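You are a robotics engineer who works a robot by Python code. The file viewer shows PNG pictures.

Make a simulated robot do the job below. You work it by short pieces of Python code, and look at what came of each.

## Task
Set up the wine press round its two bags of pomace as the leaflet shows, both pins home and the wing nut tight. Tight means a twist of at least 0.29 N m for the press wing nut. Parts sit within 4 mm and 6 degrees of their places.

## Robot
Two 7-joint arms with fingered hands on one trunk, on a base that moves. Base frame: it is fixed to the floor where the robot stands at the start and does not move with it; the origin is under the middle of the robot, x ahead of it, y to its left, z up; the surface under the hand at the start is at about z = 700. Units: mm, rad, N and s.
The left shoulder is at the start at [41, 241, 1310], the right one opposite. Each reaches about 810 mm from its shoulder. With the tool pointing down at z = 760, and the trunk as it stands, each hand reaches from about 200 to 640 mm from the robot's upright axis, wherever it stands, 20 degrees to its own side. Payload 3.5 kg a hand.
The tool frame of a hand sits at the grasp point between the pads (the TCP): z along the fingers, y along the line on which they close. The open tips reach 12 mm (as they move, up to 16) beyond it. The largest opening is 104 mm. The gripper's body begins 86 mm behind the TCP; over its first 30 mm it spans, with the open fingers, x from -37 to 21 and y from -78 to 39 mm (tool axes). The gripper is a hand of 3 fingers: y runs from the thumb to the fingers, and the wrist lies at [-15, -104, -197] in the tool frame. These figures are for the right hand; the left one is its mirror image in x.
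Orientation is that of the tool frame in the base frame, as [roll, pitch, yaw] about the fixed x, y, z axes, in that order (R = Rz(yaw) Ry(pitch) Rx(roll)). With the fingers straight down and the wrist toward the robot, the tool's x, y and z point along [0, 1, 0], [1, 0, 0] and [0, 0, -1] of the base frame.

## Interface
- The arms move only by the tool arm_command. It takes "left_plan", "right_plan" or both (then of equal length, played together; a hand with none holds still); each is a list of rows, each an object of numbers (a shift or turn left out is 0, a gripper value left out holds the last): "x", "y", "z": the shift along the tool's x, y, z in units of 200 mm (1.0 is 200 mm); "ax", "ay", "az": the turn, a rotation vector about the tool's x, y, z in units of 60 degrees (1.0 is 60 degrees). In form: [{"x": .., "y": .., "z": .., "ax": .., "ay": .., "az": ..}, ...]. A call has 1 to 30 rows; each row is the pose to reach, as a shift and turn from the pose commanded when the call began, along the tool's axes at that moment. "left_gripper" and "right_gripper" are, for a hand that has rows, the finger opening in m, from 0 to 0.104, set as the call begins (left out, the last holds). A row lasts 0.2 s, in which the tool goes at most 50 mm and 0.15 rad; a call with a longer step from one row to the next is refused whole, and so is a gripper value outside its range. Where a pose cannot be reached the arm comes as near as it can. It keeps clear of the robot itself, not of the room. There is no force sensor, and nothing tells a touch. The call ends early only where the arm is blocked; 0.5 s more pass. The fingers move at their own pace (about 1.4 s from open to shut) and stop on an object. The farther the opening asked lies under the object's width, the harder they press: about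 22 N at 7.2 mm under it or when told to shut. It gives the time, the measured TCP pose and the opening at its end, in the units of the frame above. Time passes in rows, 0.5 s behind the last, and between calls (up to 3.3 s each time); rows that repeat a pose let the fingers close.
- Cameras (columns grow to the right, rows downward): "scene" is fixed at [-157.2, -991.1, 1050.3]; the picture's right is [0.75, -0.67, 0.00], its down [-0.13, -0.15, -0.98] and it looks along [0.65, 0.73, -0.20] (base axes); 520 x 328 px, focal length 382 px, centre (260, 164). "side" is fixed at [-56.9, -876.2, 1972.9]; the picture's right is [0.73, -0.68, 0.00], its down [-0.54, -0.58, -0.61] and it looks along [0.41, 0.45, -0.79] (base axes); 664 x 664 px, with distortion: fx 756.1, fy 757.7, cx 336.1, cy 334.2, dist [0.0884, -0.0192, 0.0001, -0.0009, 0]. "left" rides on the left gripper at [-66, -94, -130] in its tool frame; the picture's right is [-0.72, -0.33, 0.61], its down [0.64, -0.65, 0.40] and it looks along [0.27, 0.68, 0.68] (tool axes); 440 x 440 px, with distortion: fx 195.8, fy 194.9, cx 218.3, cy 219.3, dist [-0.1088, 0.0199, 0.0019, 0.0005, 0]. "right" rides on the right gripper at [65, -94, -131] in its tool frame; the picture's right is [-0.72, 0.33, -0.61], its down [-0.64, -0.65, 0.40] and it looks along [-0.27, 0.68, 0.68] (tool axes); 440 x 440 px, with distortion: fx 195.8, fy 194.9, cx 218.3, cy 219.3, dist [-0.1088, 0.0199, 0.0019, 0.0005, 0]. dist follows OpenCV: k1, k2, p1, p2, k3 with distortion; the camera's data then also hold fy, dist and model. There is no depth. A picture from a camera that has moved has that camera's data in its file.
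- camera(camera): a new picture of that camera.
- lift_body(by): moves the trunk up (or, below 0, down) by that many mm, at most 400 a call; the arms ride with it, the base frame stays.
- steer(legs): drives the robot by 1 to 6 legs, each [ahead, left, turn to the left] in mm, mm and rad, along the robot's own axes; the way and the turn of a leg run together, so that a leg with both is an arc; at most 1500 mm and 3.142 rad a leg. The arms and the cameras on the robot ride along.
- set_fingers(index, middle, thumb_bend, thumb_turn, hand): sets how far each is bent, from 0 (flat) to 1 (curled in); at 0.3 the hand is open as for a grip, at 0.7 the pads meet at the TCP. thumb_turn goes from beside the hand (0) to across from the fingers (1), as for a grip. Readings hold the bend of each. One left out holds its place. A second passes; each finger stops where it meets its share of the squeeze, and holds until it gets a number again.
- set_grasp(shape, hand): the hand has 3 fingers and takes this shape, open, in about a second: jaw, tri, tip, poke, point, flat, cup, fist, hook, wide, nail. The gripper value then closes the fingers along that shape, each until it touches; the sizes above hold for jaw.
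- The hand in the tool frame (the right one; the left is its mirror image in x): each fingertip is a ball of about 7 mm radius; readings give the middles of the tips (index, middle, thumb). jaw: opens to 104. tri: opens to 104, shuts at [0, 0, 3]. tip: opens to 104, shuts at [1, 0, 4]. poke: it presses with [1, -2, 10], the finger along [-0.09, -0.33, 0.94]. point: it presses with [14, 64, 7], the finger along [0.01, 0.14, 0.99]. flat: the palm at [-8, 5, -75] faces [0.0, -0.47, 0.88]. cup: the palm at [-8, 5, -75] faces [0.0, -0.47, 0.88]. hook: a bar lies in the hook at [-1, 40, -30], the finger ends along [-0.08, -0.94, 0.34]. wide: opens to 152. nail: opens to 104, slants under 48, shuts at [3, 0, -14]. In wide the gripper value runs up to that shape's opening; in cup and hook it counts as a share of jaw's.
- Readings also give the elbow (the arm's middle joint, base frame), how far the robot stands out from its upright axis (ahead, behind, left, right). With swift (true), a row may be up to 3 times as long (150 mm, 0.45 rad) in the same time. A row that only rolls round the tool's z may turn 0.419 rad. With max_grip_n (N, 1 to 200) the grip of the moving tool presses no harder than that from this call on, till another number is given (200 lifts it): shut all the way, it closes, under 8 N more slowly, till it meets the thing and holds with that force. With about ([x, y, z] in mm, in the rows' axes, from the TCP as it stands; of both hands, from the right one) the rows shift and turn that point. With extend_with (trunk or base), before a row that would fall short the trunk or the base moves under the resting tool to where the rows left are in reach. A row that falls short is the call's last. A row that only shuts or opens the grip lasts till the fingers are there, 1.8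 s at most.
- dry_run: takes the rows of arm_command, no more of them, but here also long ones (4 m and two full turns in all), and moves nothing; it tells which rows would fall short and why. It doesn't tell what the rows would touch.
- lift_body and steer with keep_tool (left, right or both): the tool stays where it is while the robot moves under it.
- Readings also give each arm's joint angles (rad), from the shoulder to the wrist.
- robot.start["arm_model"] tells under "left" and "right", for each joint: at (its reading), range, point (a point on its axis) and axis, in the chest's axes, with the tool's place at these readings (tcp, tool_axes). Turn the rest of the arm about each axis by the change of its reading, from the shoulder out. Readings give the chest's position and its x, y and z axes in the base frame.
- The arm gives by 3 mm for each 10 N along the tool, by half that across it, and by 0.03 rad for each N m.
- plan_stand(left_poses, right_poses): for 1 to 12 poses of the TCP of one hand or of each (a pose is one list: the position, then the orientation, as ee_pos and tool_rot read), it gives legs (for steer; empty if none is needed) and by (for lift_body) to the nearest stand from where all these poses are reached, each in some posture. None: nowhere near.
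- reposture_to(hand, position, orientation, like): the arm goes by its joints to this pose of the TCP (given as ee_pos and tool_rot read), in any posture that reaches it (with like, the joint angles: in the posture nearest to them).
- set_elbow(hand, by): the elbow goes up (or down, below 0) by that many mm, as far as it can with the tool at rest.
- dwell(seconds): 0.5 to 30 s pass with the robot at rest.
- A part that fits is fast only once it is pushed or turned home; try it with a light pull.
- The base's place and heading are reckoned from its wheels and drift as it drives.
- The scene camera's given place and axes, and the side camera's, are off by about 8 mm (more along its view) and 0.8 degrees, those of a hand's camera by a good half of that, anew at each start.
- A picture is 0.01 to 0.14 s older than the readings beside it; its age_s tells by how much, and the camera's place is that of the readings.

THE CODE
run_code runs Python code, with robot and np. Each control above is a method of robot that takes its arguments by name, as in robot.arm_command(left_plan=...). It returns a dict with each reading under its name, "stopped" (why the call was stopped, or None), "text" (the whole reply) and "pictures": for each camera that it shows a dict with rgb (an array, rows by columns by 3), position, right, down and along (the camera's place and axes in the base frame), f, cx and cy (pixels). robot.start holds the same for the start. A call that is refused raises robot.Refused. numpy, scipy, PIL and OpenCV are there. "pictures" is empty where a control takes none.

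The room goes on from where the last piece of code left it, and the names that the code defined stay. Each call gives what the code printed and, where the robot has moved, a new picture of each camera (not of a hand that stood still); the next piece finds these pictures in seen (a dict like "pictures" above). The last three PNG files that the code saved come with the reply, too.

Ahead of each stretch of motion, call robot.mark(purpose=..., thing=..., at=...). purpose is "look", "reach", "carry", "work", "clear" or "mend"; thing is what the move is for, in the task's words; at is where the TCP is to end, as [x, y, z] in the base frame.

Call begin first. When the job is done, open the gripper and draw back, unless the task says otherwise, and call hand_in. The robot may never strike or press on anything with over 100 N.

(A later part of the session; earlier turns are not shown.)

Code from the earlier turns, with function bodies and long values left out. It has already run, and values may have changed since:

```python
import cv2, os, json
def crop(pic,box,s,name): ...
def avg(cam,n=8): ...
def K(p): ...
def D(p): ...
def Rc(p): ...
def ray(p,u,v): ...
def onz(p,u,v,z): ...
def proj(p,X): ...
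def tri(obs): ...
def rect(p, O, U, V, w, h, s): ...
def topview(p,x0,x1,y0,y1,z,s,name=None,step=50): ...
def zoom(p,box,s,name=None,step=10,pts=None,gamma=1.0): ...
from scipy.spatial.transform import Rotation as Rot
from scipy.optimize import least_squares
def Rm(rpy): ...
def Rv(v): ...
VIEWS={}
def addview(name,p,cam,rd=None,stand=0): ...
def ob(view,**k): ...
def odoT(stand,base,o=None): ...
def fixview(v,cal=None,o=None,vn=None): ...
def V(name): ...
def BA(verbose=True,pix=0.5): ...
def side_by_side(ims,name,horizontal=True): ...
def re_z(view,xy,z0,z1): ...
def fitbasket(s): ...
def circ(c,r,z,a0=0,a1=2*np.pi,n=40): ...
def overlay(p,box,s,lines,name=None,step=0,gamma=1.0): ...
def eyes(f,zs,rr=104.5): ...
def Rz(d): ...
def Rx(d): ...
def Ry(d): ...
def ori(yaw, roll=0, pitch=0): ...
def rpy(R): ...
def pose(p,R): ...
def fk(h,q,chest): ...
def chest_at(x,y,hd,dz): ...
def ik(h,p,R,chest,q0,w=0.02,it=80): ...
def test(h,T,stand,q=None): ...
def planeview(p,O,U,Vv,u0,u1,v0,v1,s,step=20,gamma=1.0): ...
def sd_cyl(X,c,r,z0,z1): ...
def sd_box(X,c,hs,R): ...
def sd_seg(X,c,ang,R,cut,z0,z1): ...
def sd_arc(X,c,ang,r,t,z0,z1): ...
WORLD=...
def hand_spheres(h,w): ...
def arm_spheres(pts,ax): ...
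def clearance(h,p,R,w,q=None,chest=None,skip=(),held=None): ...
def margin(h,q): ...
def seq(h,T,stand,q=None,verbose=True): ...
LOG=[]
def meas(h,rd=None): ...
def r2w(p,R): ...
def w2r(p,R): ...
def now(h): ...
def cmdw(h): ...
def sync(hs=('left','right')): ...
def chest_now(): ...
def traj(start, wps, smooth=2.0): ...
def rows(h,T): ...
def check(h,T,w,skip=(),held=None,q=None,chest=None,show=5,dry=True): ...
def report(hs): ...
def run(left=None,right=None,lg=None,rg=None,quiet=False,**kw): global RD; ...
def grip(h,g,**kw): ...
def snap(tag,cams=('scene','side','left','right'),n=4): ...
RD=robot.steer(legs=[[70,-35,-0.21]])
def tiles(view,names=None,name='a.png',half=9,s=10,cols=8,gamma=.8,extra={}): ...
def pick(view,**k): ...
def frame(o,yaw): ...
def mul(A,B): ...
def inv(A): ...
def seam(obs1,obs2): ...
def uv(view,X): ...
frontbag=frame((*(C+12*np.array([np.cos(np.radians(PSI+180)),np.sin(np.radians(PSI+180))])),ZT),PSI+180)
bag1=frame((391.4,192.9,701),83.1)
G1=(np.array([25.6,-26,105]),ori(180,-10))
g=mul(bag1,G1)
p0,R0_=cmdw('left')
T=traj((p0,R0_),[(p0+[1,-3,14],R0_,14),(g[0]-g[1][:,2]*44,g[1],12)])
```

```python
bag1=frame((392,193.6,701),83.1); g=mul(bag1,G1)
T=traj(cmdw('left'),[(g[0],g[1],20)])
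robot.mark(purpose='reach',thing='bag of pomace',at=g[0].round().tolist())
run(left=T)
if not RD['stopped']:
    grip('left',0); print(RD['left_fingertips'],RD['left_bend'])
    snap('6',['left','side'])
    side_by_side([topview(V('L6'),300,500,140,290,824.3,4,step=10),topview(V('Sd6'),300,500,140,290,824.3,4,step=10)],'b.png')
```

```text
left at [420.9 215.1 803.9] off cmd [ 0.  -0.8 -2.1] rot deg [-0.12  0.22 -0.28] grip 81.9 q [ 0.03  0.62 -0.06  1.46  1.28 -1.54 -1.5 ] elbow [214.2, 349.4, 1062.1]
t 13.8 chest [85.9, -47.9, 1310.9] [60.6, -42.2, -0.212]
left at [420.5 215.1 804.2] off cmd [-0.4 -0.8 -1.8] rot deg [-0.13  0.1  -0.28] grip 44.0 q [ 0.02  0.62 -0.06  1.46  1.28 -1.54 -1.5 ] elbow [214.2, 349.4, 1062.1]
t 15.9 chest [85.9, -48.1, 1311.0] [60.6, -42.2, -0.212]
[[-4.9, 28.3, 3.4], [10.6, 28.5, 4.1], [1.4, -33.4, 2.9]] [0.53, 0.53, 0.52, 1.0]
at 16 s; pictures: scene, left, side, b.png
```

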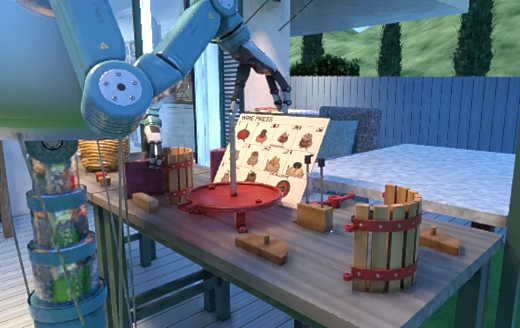

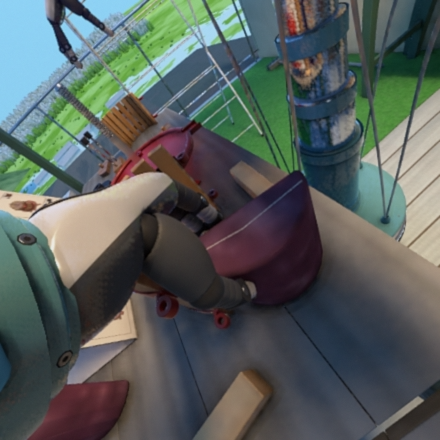

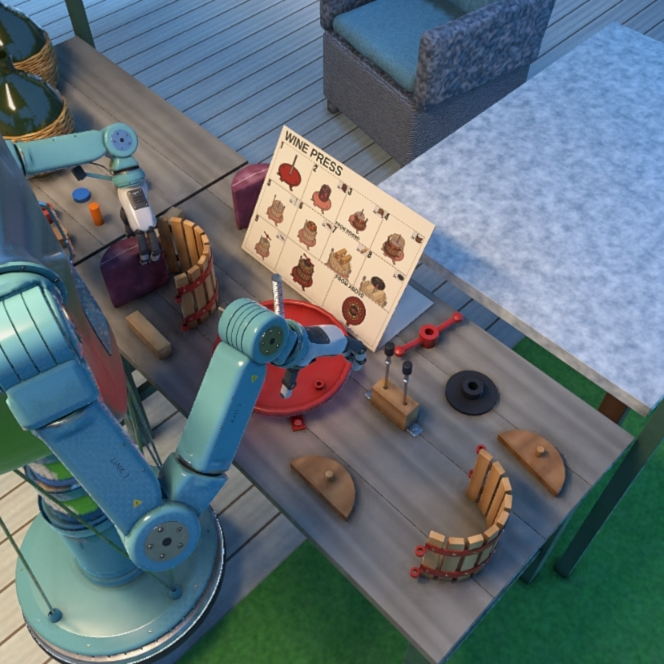

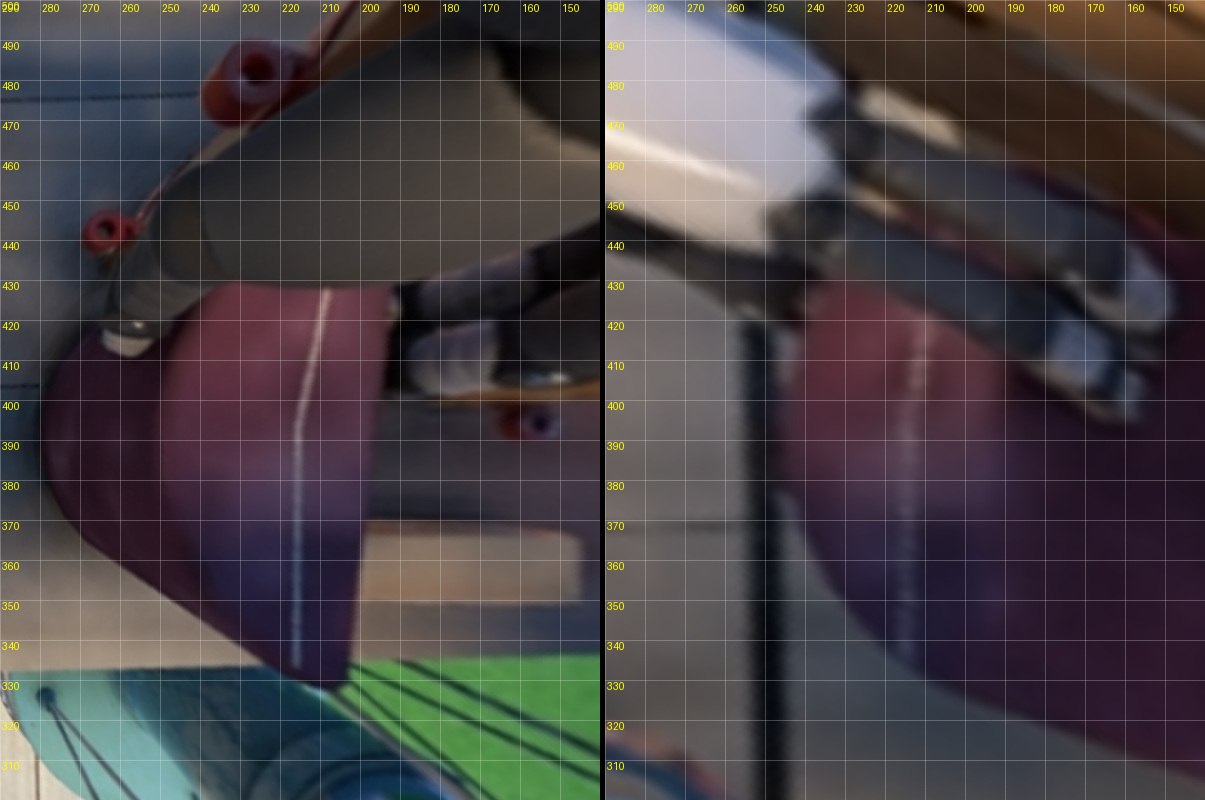

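```python
H1=mul(inv(now('left')),bag1)   # bag in tool frame
def baglines(B):
    a=np.linspace(-1.405,1.405,25); o=np.stack([67*np.cos(a)-11,67*np.sin(a),0*a],1); o=np.vstack([o,o[:1]])
    L=[o+[0,0,2],o+[0,0,121],np.array([[15.5,-60,123.3],[21,0,123.3],[15.5,60,123.3]]),np.array([o[0],o[0]+[0,0,121]]),np.array([o[-2],o[-2]+[0,0,121]])]
    return [l@B[1].T+B[0] for l in L]
p0,R0_=cmdw('left')
robot.mark(purpose='carry',thing='bag of pomace',at=mul(frontbag,inv(H1))[0].round().tolist())
run(left=traj((p0,R0_),[(p0+[-2,0,32],R0_,16)]))
print(RD['left_fingertips'])
snap('7',['left','side','scene'])
B=mul(now('left'),H1)
side_by_side([overlay(V('L6'),(180,150,350,330),4.5,baglines(bag1)),overlay(V('L7'),(180,150,350,330),4.5,baglines(B))],'a.png')
side_by_side([overlay(V('Sd7'),(80,200,190,320),7,baglines(B)),overlay(V('S7'),(110,130,190,210),10,baglines(B))],'b.png')
```

```text
left at [418.7 215.3 837. ] off cmd [-0.2 -0.6 -1. ] rot deg [-0.18 -0.24 -0.23] grip 42.4 q [-0.01  0.66 -0.02  1.59  1.32 -1.58 -1.41] elbow [206.3, 362.3, 1068.9]
t 17.4 chest [86.2, -47.7, 1310.9] [60.6, -42.2, -0.212]
[[-4.9, 28.3, 3.4], [10.8, 27.4, 3.7], [0.7, -33.8, 3.2]]
at 17 s; pictures: scene, left, side, a.png, b.png
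```

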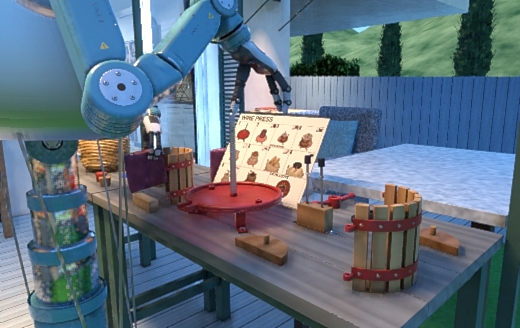

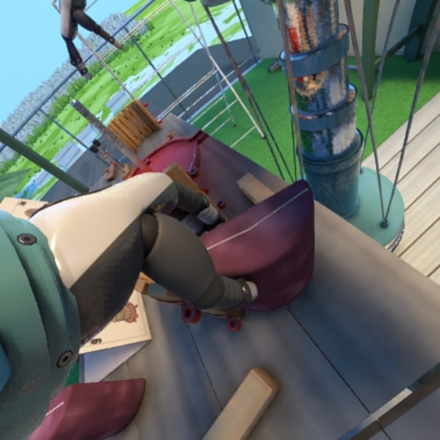

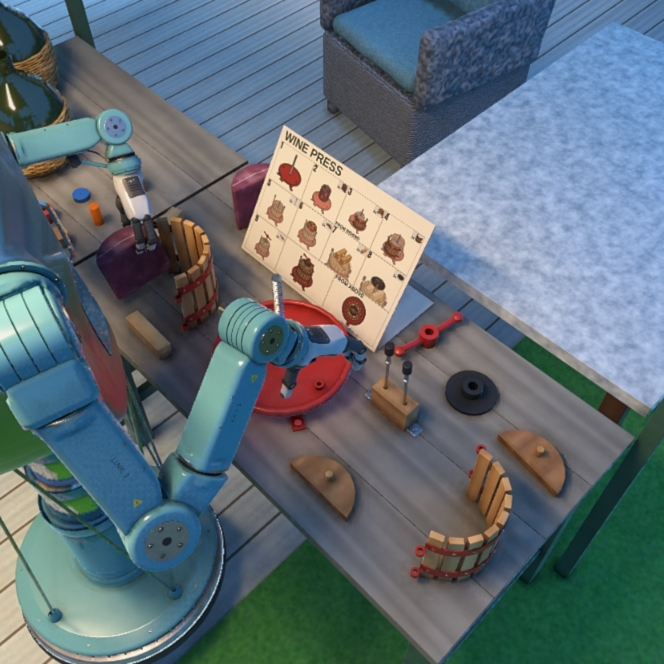

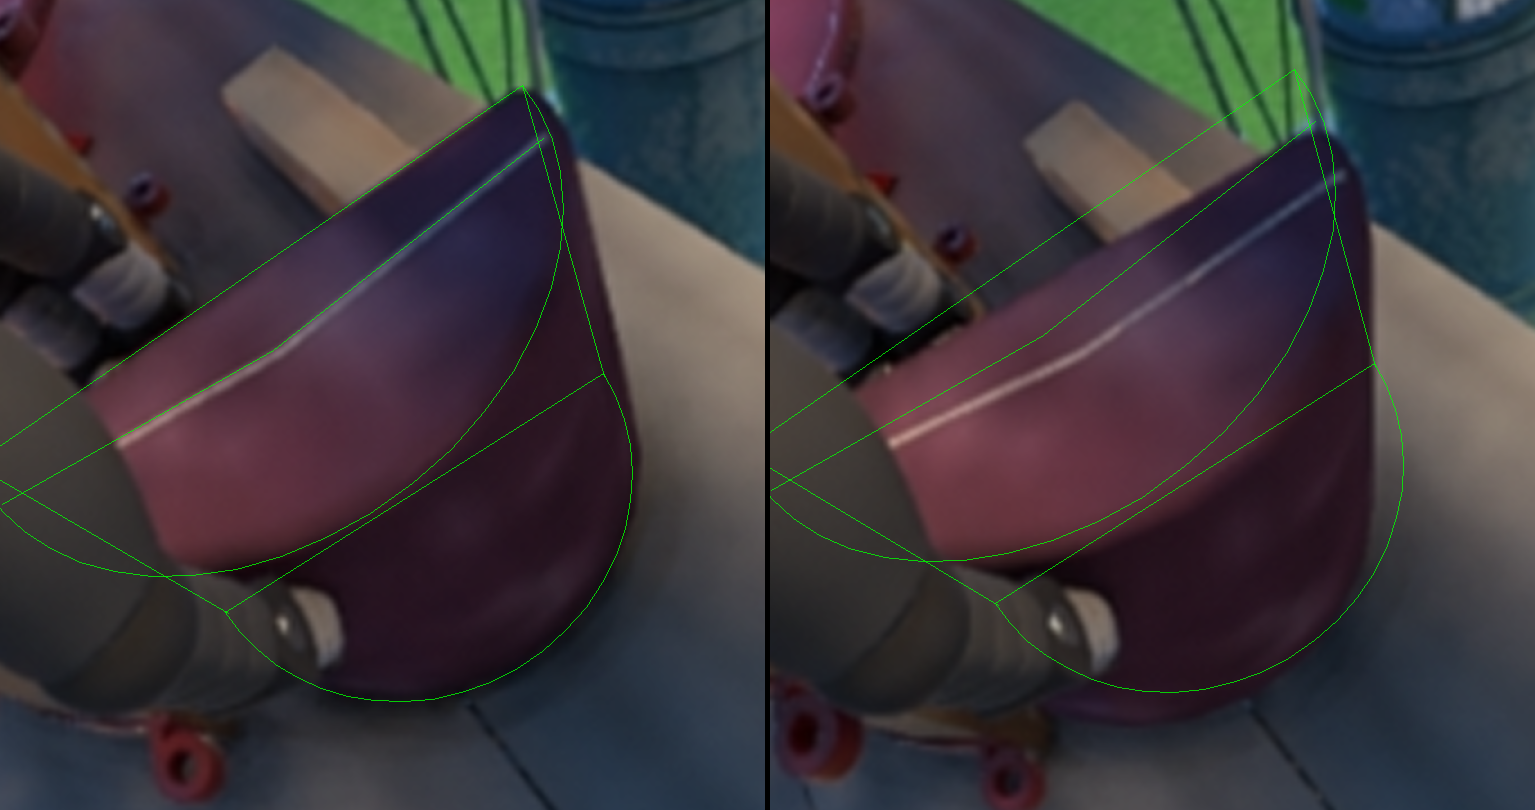

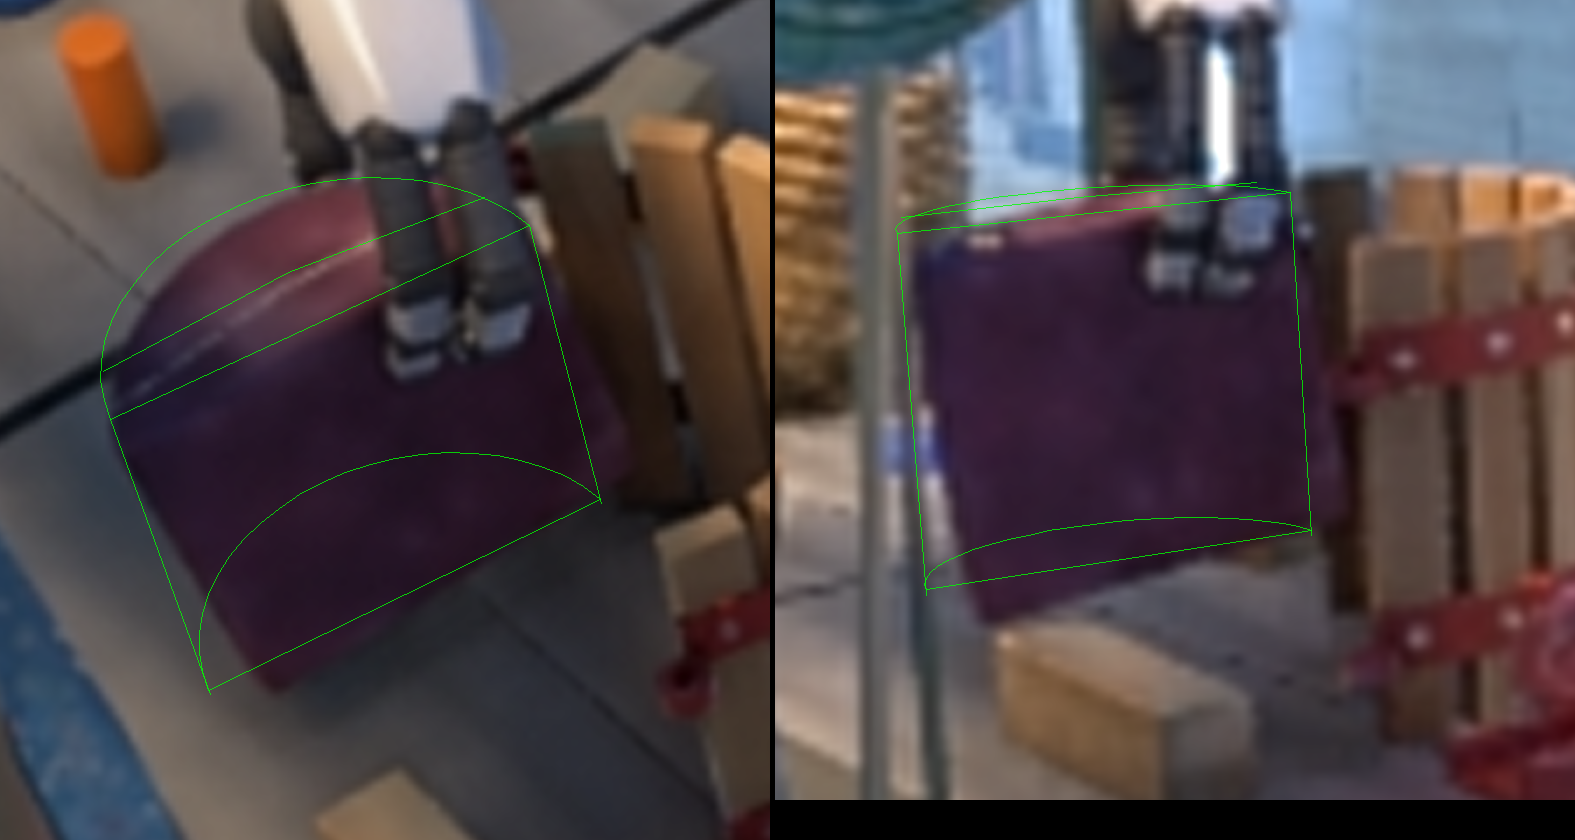

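```python
def rot_about(A,axis,deg,pt):
    Q=Rv(np.array(axis,float)/np.linalg.norm(axis)*np.radians(deg)); return Q@(A[0]-pt)+pt,Q@A[1]
P_=now('left'); B=mul(P_,H1)
B2=rot_about(B,B[1][:,0],-8.5,P_[0]); 
side_by_side([overlay(V('L7'),(180,150,350,330),4.5,baglines(B2)),overlay(V('S7'),(110,130,190,210),10,baglines(B2))],'b.png')
H1=mul(inv(P_),B2)
def bagsph(H):
    a=np.linspace(-1.405,1.405,9); o=np.stack([65*np.cos(a)-10,65*np.sin(a),0*a],1); o=np.vstack([o,[[1,y,0] for y in(-45,-30,-15,0,15,30,45)]])
    o=np.vstack([o+[0,0,z] for z in(1,40,80,122)]); return np.c_[o@H[1].T+H[0],np.full(len(o),1.)]
gp=mul(frontbag,G1); p0,R0_=cmdw('left')
WORLD.pop('bag1')
T=traj((p0,R0_),[(p0+[-18,2,60],R0_,30),(p0+[-20,-10,165],R0_,38),([405,-60,1005],gp[1],36,.12),(gp[0]+[-22,0,95],gp[1],34),(gp[0]+[-16,0,40],gp[1],24)])
check('left',T,48,held=bagsph(H1),show=8)
```

```text
left 27 rows; ik err 14.1 margin 0.00 q [ 0.23  0.   -0.91  1.87 -0.39 -1.56  1.16] [('held-basL', 2, 0), ('fingers-spindle', 5, 26), ('held-spindle', 20, 26), ('hand-spindle', 20, 26), ('held-table', 30, 0), ('held-tray', 31, 26), ('fingers-basL', 39, 0), ('held-rim', 50, 26)]
dry: left hand would fall short: row 15, 16, 17, 18, 19, 20, 21 (row 15: joint 4 at its end (1 is at the shoulder); short by 19.0 mm and 0.122 rad; another posture of the arm reaches the last pose; with extend_with the robot looks for a place from which the rows are in reach)
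left fingertips at the last pose, as now bent (base frame): [[459.0, -150.0, 902.0], [458.0, -134.0, 899.0], [396.0, -146.0, 902
at 17 s; pictures: scene, side, b.png
```

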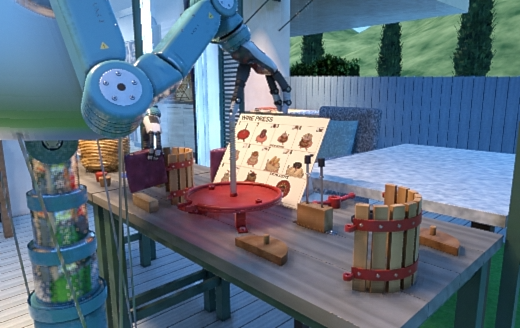

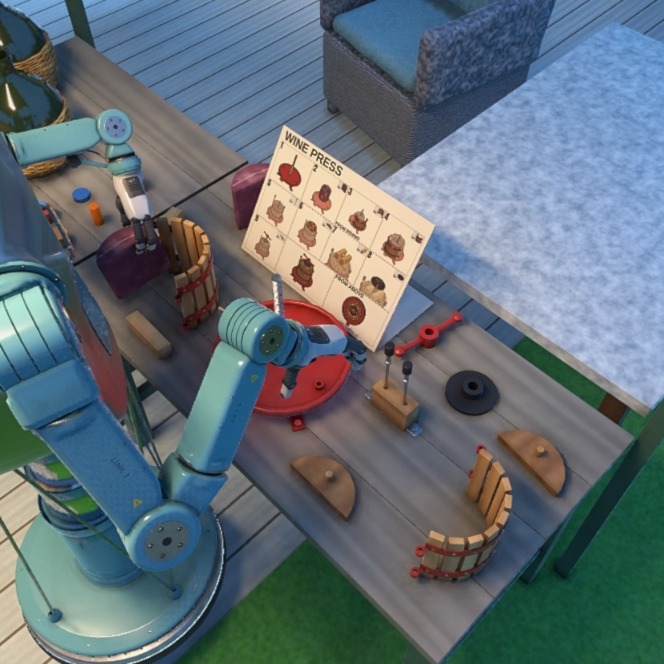

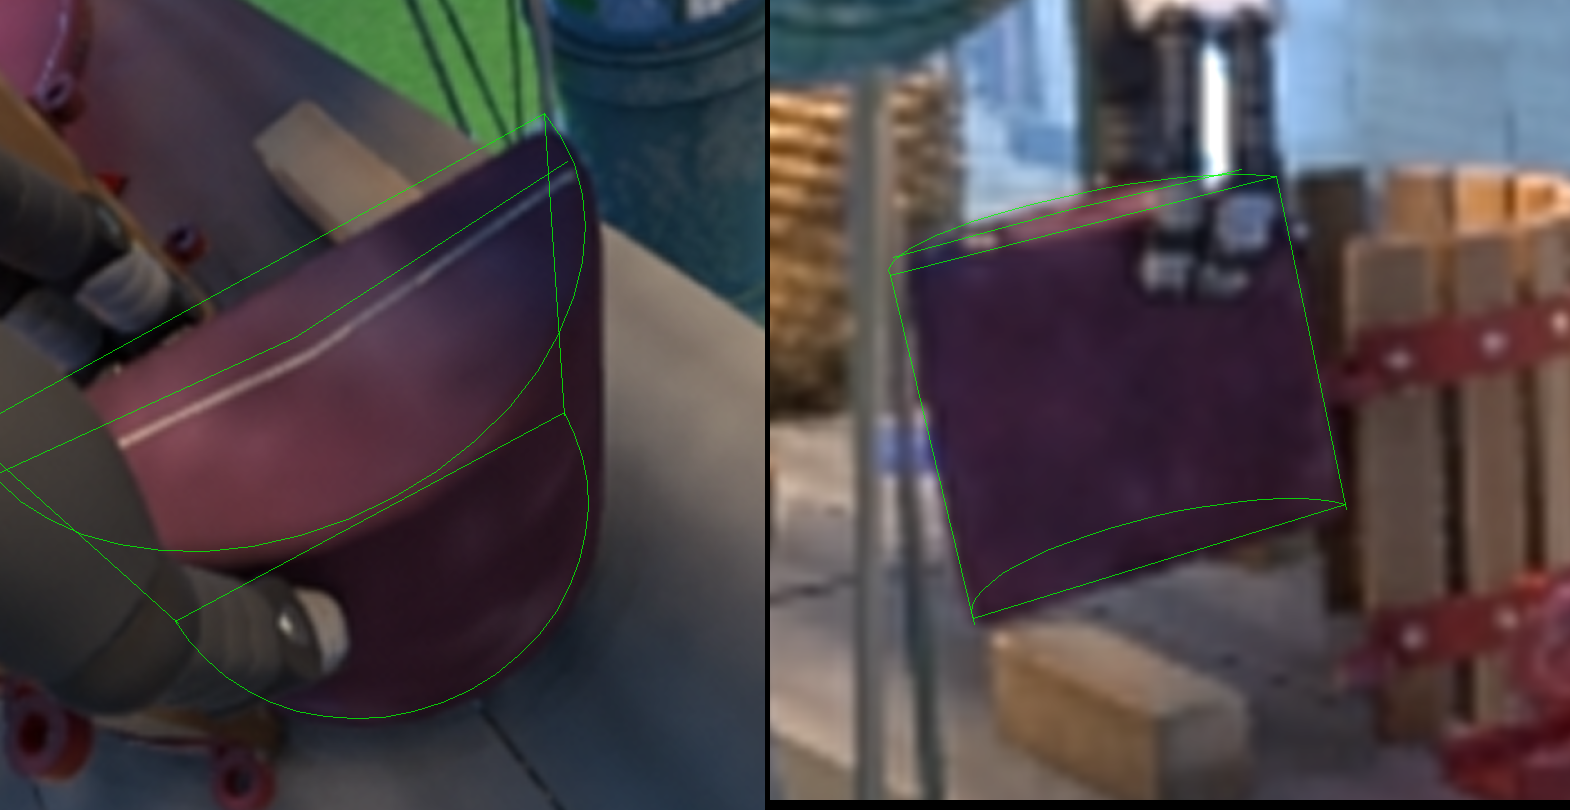

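```python
snap('8',['left'])
side_by_side([zoom(V('L7'),(180,150,350,330),4.5),zoom(V('L8'),(180,150,350,330),4.5)],'b.png')
H1=mul(inv(P_),(B2[0]+[0,0,-3],B2[1]))
T=traj((p0,R0_),[(p0+[-16,2,60],R0_,30),(p0+[-14,-5,160],R0_,38),([455,90,1000],ori(-62,-10),36,.12),([440,-30,995],ori(-20,-10),36,.12),([418,-115,965],gp[1],36,.12),(gp[0]+[-20,2,40],gp[1],24)])
check('left',T,48,held=bagsph(H1),show=8)
```

```text
left 24 rows; ik err 0.0 margin 0.13 q [ 0.29  0.06 -0.99  1.89 -0.34 -1.6   1.25] [('held-basL', 1, 0), ('fingers-spindle', 8, 23), ('held-spindle', 24, 23), ('hand-spindle', 24, 23), ('held-table', 27, 0), ('held-tray', 28, 23), ('fingers-basL', 39, 0), ('held-rim', 45, 23)]
dry: every row is in reach
left fingertips at the last pose, as now bent (base frame): [[455.0, -148.0, 902.0], [454.0, -132.0, 899.0], [392.0, -144.0, 902.0]]
at 17 s; pictures: scene, side, b.png
```

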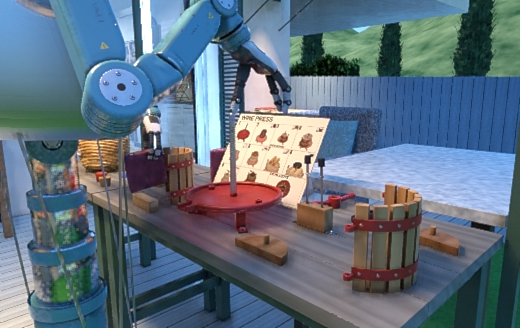

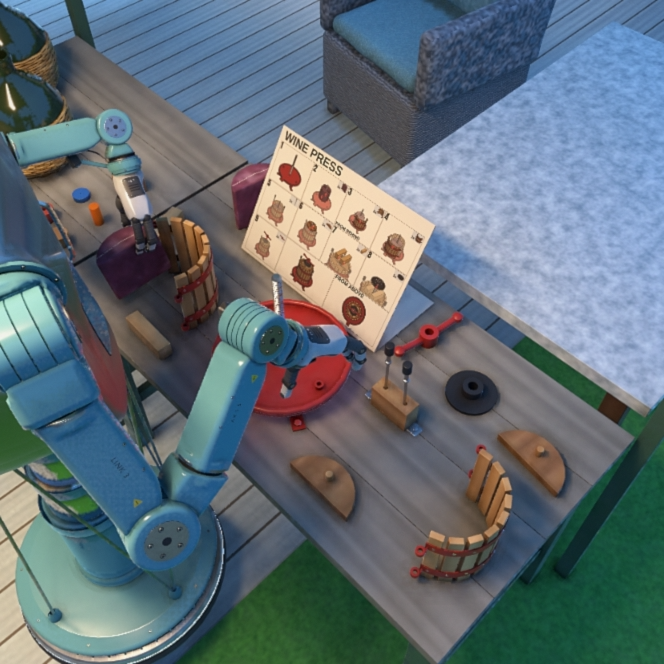

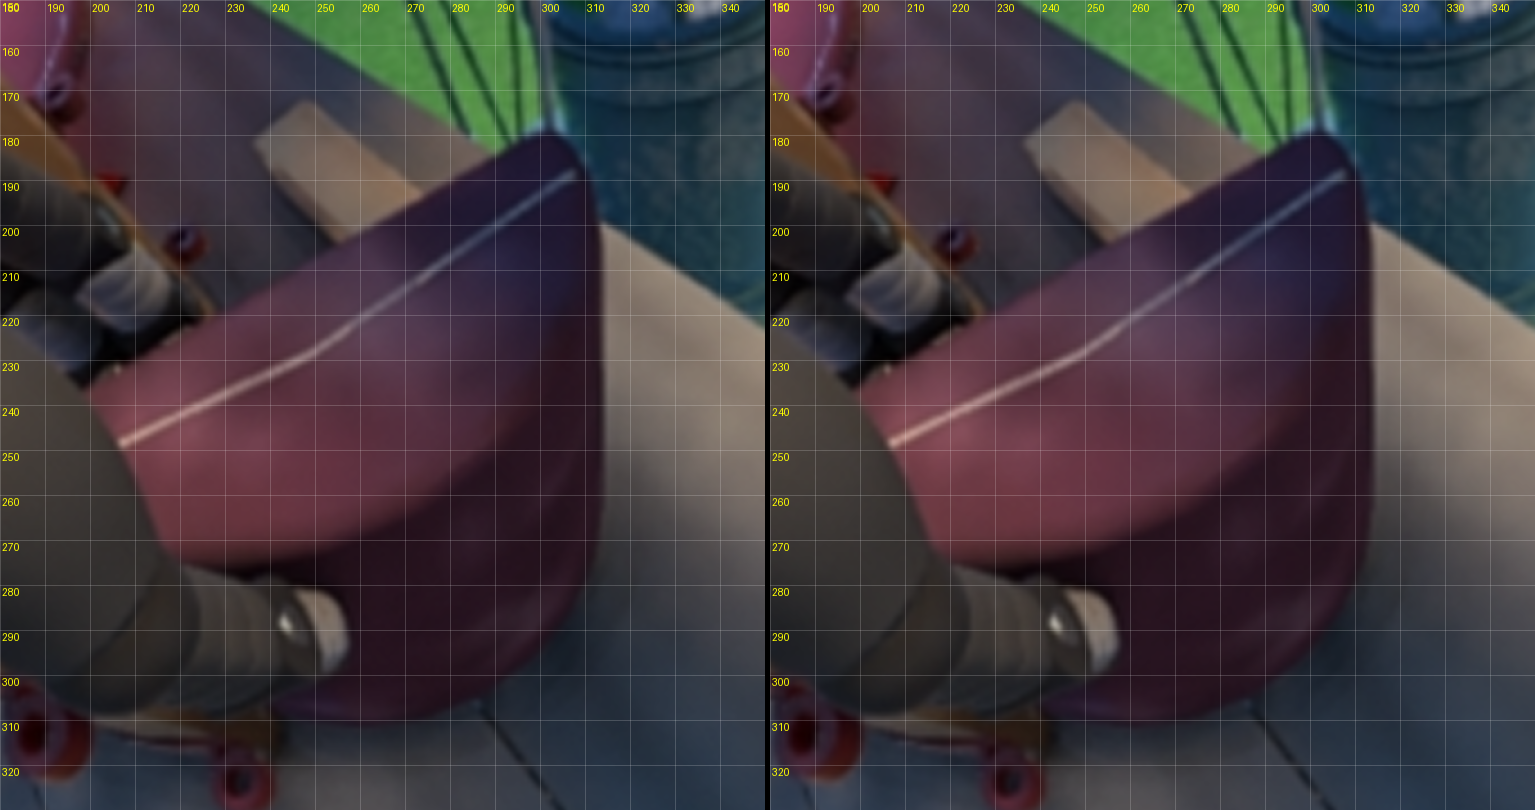

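```python
r=robot.camera(camera='left'); print(r['text'][:900]); 
for k in ['L0','L1','L2','L5','L6','L7','L8']:
    v=VIEWS[k]; print(k,(v['tR'].T@(v['p']['position']-v['tp'])).round(1),(v['tR'].T@v['p']['along']).round(4))
```

```text
taken
L0 [ -66.6  -94.9 -130. ] [0.27  0.683 0.679]
L1 [ -65.5  -94.6 -131. ] [0.266 0.684 0.679]
L2 [ -65.9  -94.5 -129.9] [0.27  0.684 0.678]
L5 [ -66.6  -94.  -128.7] [0.27  0.684 0.678]
L6 [ -67.5  -94.3 -130.4] [0.269 0.685 0.677]
L7 [ -65.5  -95.1 -128.9] [0.27  0.683 0.678]
L8 [ -65.5  -95.1 -128.9] [0.27  0.683 0.678]
at 17 s; pictures: none, as the robot has not moved
```

```python
robot.mark(purpose='carry',thing='bag of pomace',at=gp[0].round().tolist())
run(left=T); print(RD['left_fingertips'])
snap('9')
for k in ['R1','R2','R9']:
    v=VIEWS[k]; print(k,v['tp'],v['p']['position'],v['p']['along'],(v['tR'].T@(v['p']['position']-v['tp'])).round(1))
B=mul(now('left'),H1)
side_by_side([overlay(V('L9'),(180,130,370,330),4.5,baglines(B)),overlay(V('R9'),(0,40,130,290),3.6,baglines(B))],'a.png')
side_by_side([overlay(V('Sd9'),(190,240,320,400),5,baglines(B)),overlay(V('S9'),(170,100,280,220),7,baglines(B))],'b.png')
```

```text
left at [ 424.3 -144.   903.9] off cmd [-1.4 -1.8 -1.6] rot deg [ 0.14  0.21 -0.17] grip 41.3 q [ 0.21 -0.01 -0.91  1.87 -0.41 -1.56  1.14] elbow [212.8, 147.0, 1014.8]
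t 22.7 chest [84.7, -47.2, 1311.1] [60.6, -42.2, -0.212]
[[-4.9, 28.3, 3.4], [11.9, 26.5, 3.9], [0.7, -33.8, 3.2]]
R1 [ 389.5 -382.9 1015.1] [ 311.5 -300.9 1147.8] [ 0.611 -0.409 -0.678] [  63.4  -93.9 -132.6]
R2 [ 390.  -383.2 1015. ] [ 311.9 -301.2 1147.7] [ 0.611 -0.409 -0.678] [  63.3  -94.  -132.6]
R9 [ 389.3 -385.7 1014.5] [ 311.3 -301.4 1145.6] [ 0.612 -0.407 -0.678] [  65.6  -94.4 -131. ]
at 23 s; pictures: scene, left, side, a.png, b.png
```

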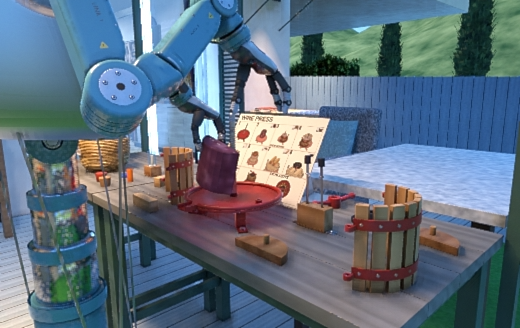

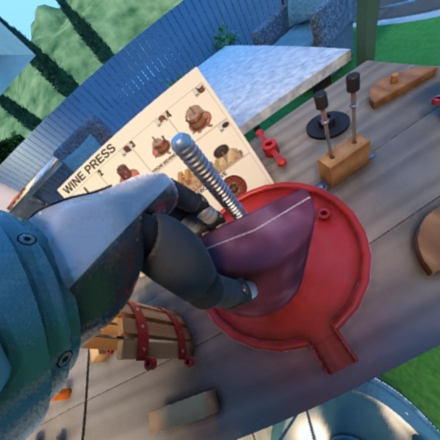

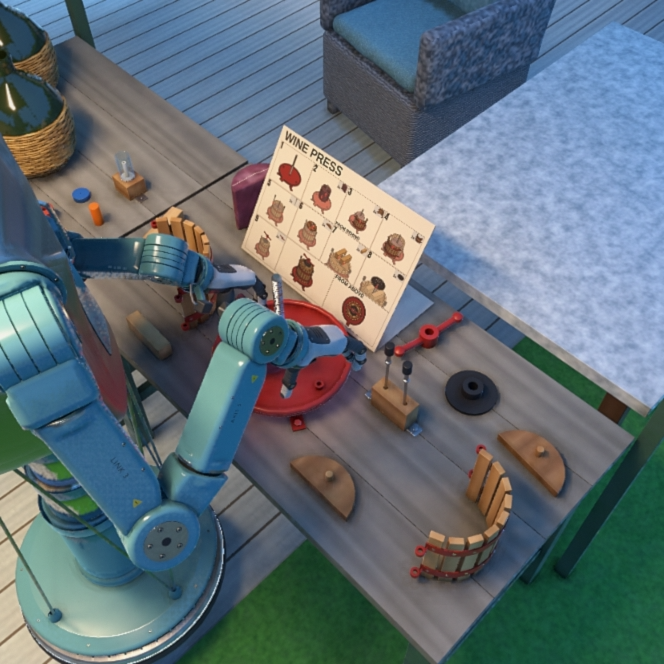

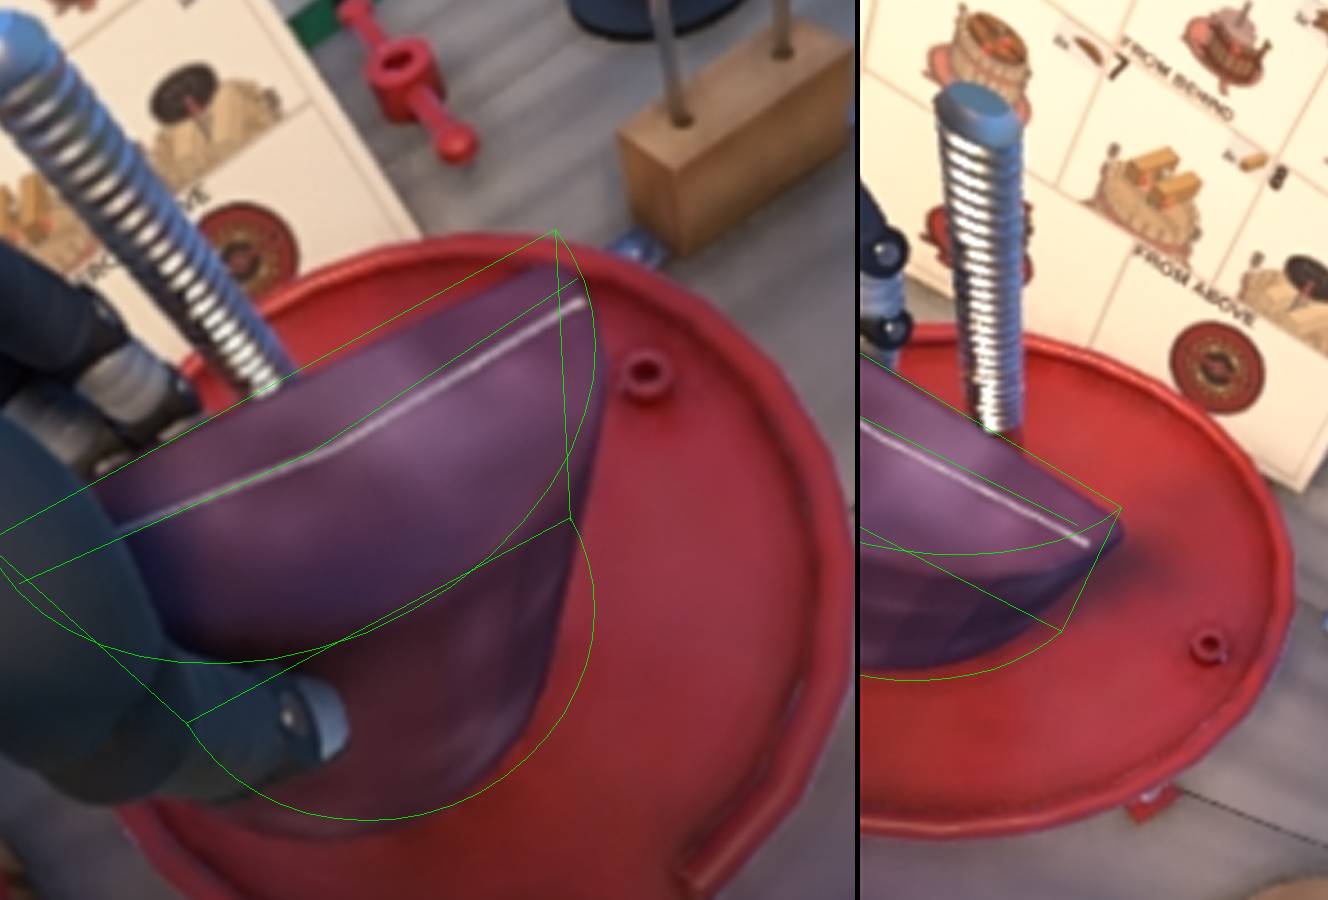

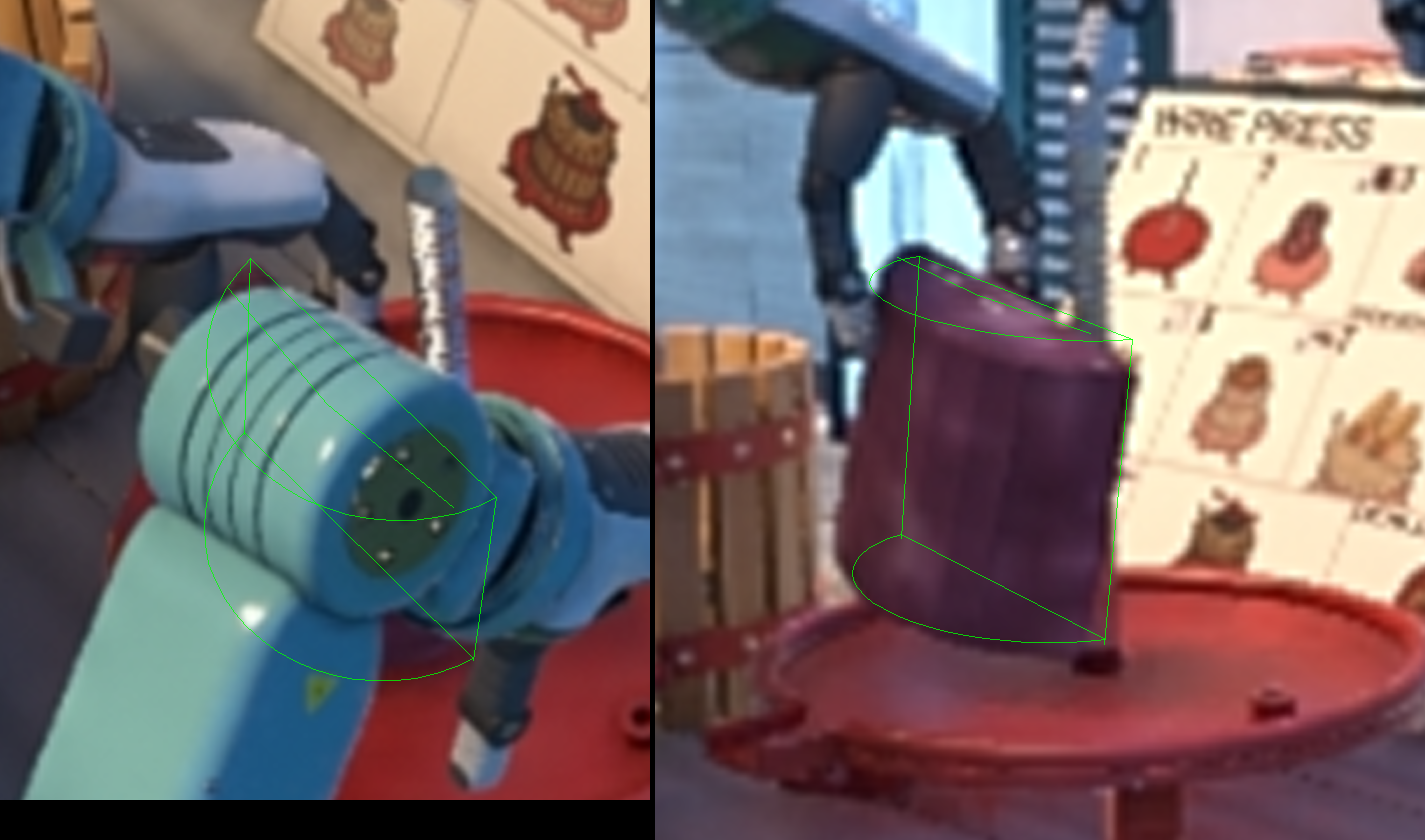

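```python
def bagpts():
    a=np.linspace(-1.36,1.36,40); o=np.stack([67*np.cos(a)-11,66.5*np.sin(a),0*a],1); o=np.vstack([o,[[0,63,0],[0,-63,0]]])
    i=o*[.93,.965,1]+[1.8,0,0]
    return np.vstack([i,o+[0,0,2.5],o+[0,0,120],i+[0,0,122.5]])
SEAM=np.array([[15.5,60.3,123.3],[21.9,0,123.3],[15.2,-60.3,123.3]])
def undist(p,uv):
    return cv2.undistortPointsIter(np.array(uv,float).reshape(-1,1,2),K(p),D(p),None,None,(3,100,1e-10)).reshape(-1,2)*p['f']
def pin_(p,X):
    c=(np.atleast_2d(X)-p['position'])@Rc(p).T; return c[:,:2]/c[:,2:]*p['f']
def d_poly(q,Pn,closed=True):
    A_=Pn;B_=np.roll(Pn,-1,0)
    if not closed: A_,B_=A_[:-1],B_[:-1]
    e=B_-A_; t=np.clip(((q-A_)*e).sum(1)/np.maximum((e*e).sum(1),1e-9),0,1); d=q-A_-t[:,None]*e; i=np.argmin((d*d).sum(1))
    return np.linalg.norm(d[i])*np.sign(e[i,0]*d[i,1]-e[i,1]*d[i,0])
def fitpose(B0,pts=(),lines=(),sil=(),model=None,sig=(20,20,20,.3,.3,.3)):
    vs={a[0]:V(a[0]) for a in list(pts)+list(lines)+list(sil)}
    def mk(x): return B0[0]+x[:3],Rv(x[3:])@B0[1]
    def f(x):
        B=mk(x);r=[]
        for v,X,u in pts: r+=list(proj(vs[v],B[1]@np.array(X,float)+B[0])[0]-u)
        for v,L,us in lines:
            Pn=pin_(vs[v],np.array(L)@B[1].T+B[0]); r+=[d_poly(q,Pn,False) for q in undist(vs[v],us)]
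        for v,us in sil:
            Pn=pin_(vs[v],model@B[1].T+B[0]); Pn=Pn[cv2.convexHull(Pn.astype(np.float32),returnPoints=False)[:,0]]
            r+=[.6*d_poly(q,Pn) for q in undist(vs[v],us)]
        return np.r_[r,.5*x/np.array(sig)]
    s=least_squares(f,np.zeros(6),x_scale=[1,1,1,.01,.01,.01],diff_step=None); print('res',s.fun[:-6].round(1)); return mk(s.x)
def show(n,B): print(n,B[0].round(1),'xyz deg',Rot.from_matrix(B[1]).as_euler('xyz',degrees=True).round(1))
Bf=fitpose(B,pts=[('L9',SEAM[0],(309.8,196.9)),('R9',SEAM[0],(63.6,191.4))],
 lines=[('L9',SEAM,[(252.2,231.1),(206.7,247.8),(280,214.6)]),('R9',SEAM,[(0.6,156.9)])],
 sil=[('S9',[(196.1,179.3),(201.1,141.4),(212.1,191.4),(225,193.6),(206.7,134.7),(237.3,154.3)]),('L9',[(314.4,214.4),(301.8,281.1),(277.8,310),(246.7,316.7)]),('R9',[(11.1,225.6),(38.9,220)])],model=bagpts())
show('bag',Bf); show('target',frontbag)
side_by_side([overlay(V('L9'),(180,130,370,330),4,baglines(Bf)),overlay(V('R9'),(0,40,130,290),3.2,baglines(Bf)),overlay(V('S9'),(185,120,250,210),8,baglines(Bf))],'a.png')
tiles('L9',name='b.png')
```

```text
res [ 0.7 -0.2 -0.2 -0.8 -0.2 -0.1  0.3  0.2  0.1 -0.3  0.4  0.3 -0.5  0.6 -0.4  0.1  0.5 -0.5  0.1 -0.9]
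bag [ 448.4 -140.2  794.3] xyz deg [ -16.4   -0.3 -176.5]
target [ 472.  -169.5  760.5] xyz deg [   0.     0.  -178.4]
at 23 s; pictures: a.png, b.png
```

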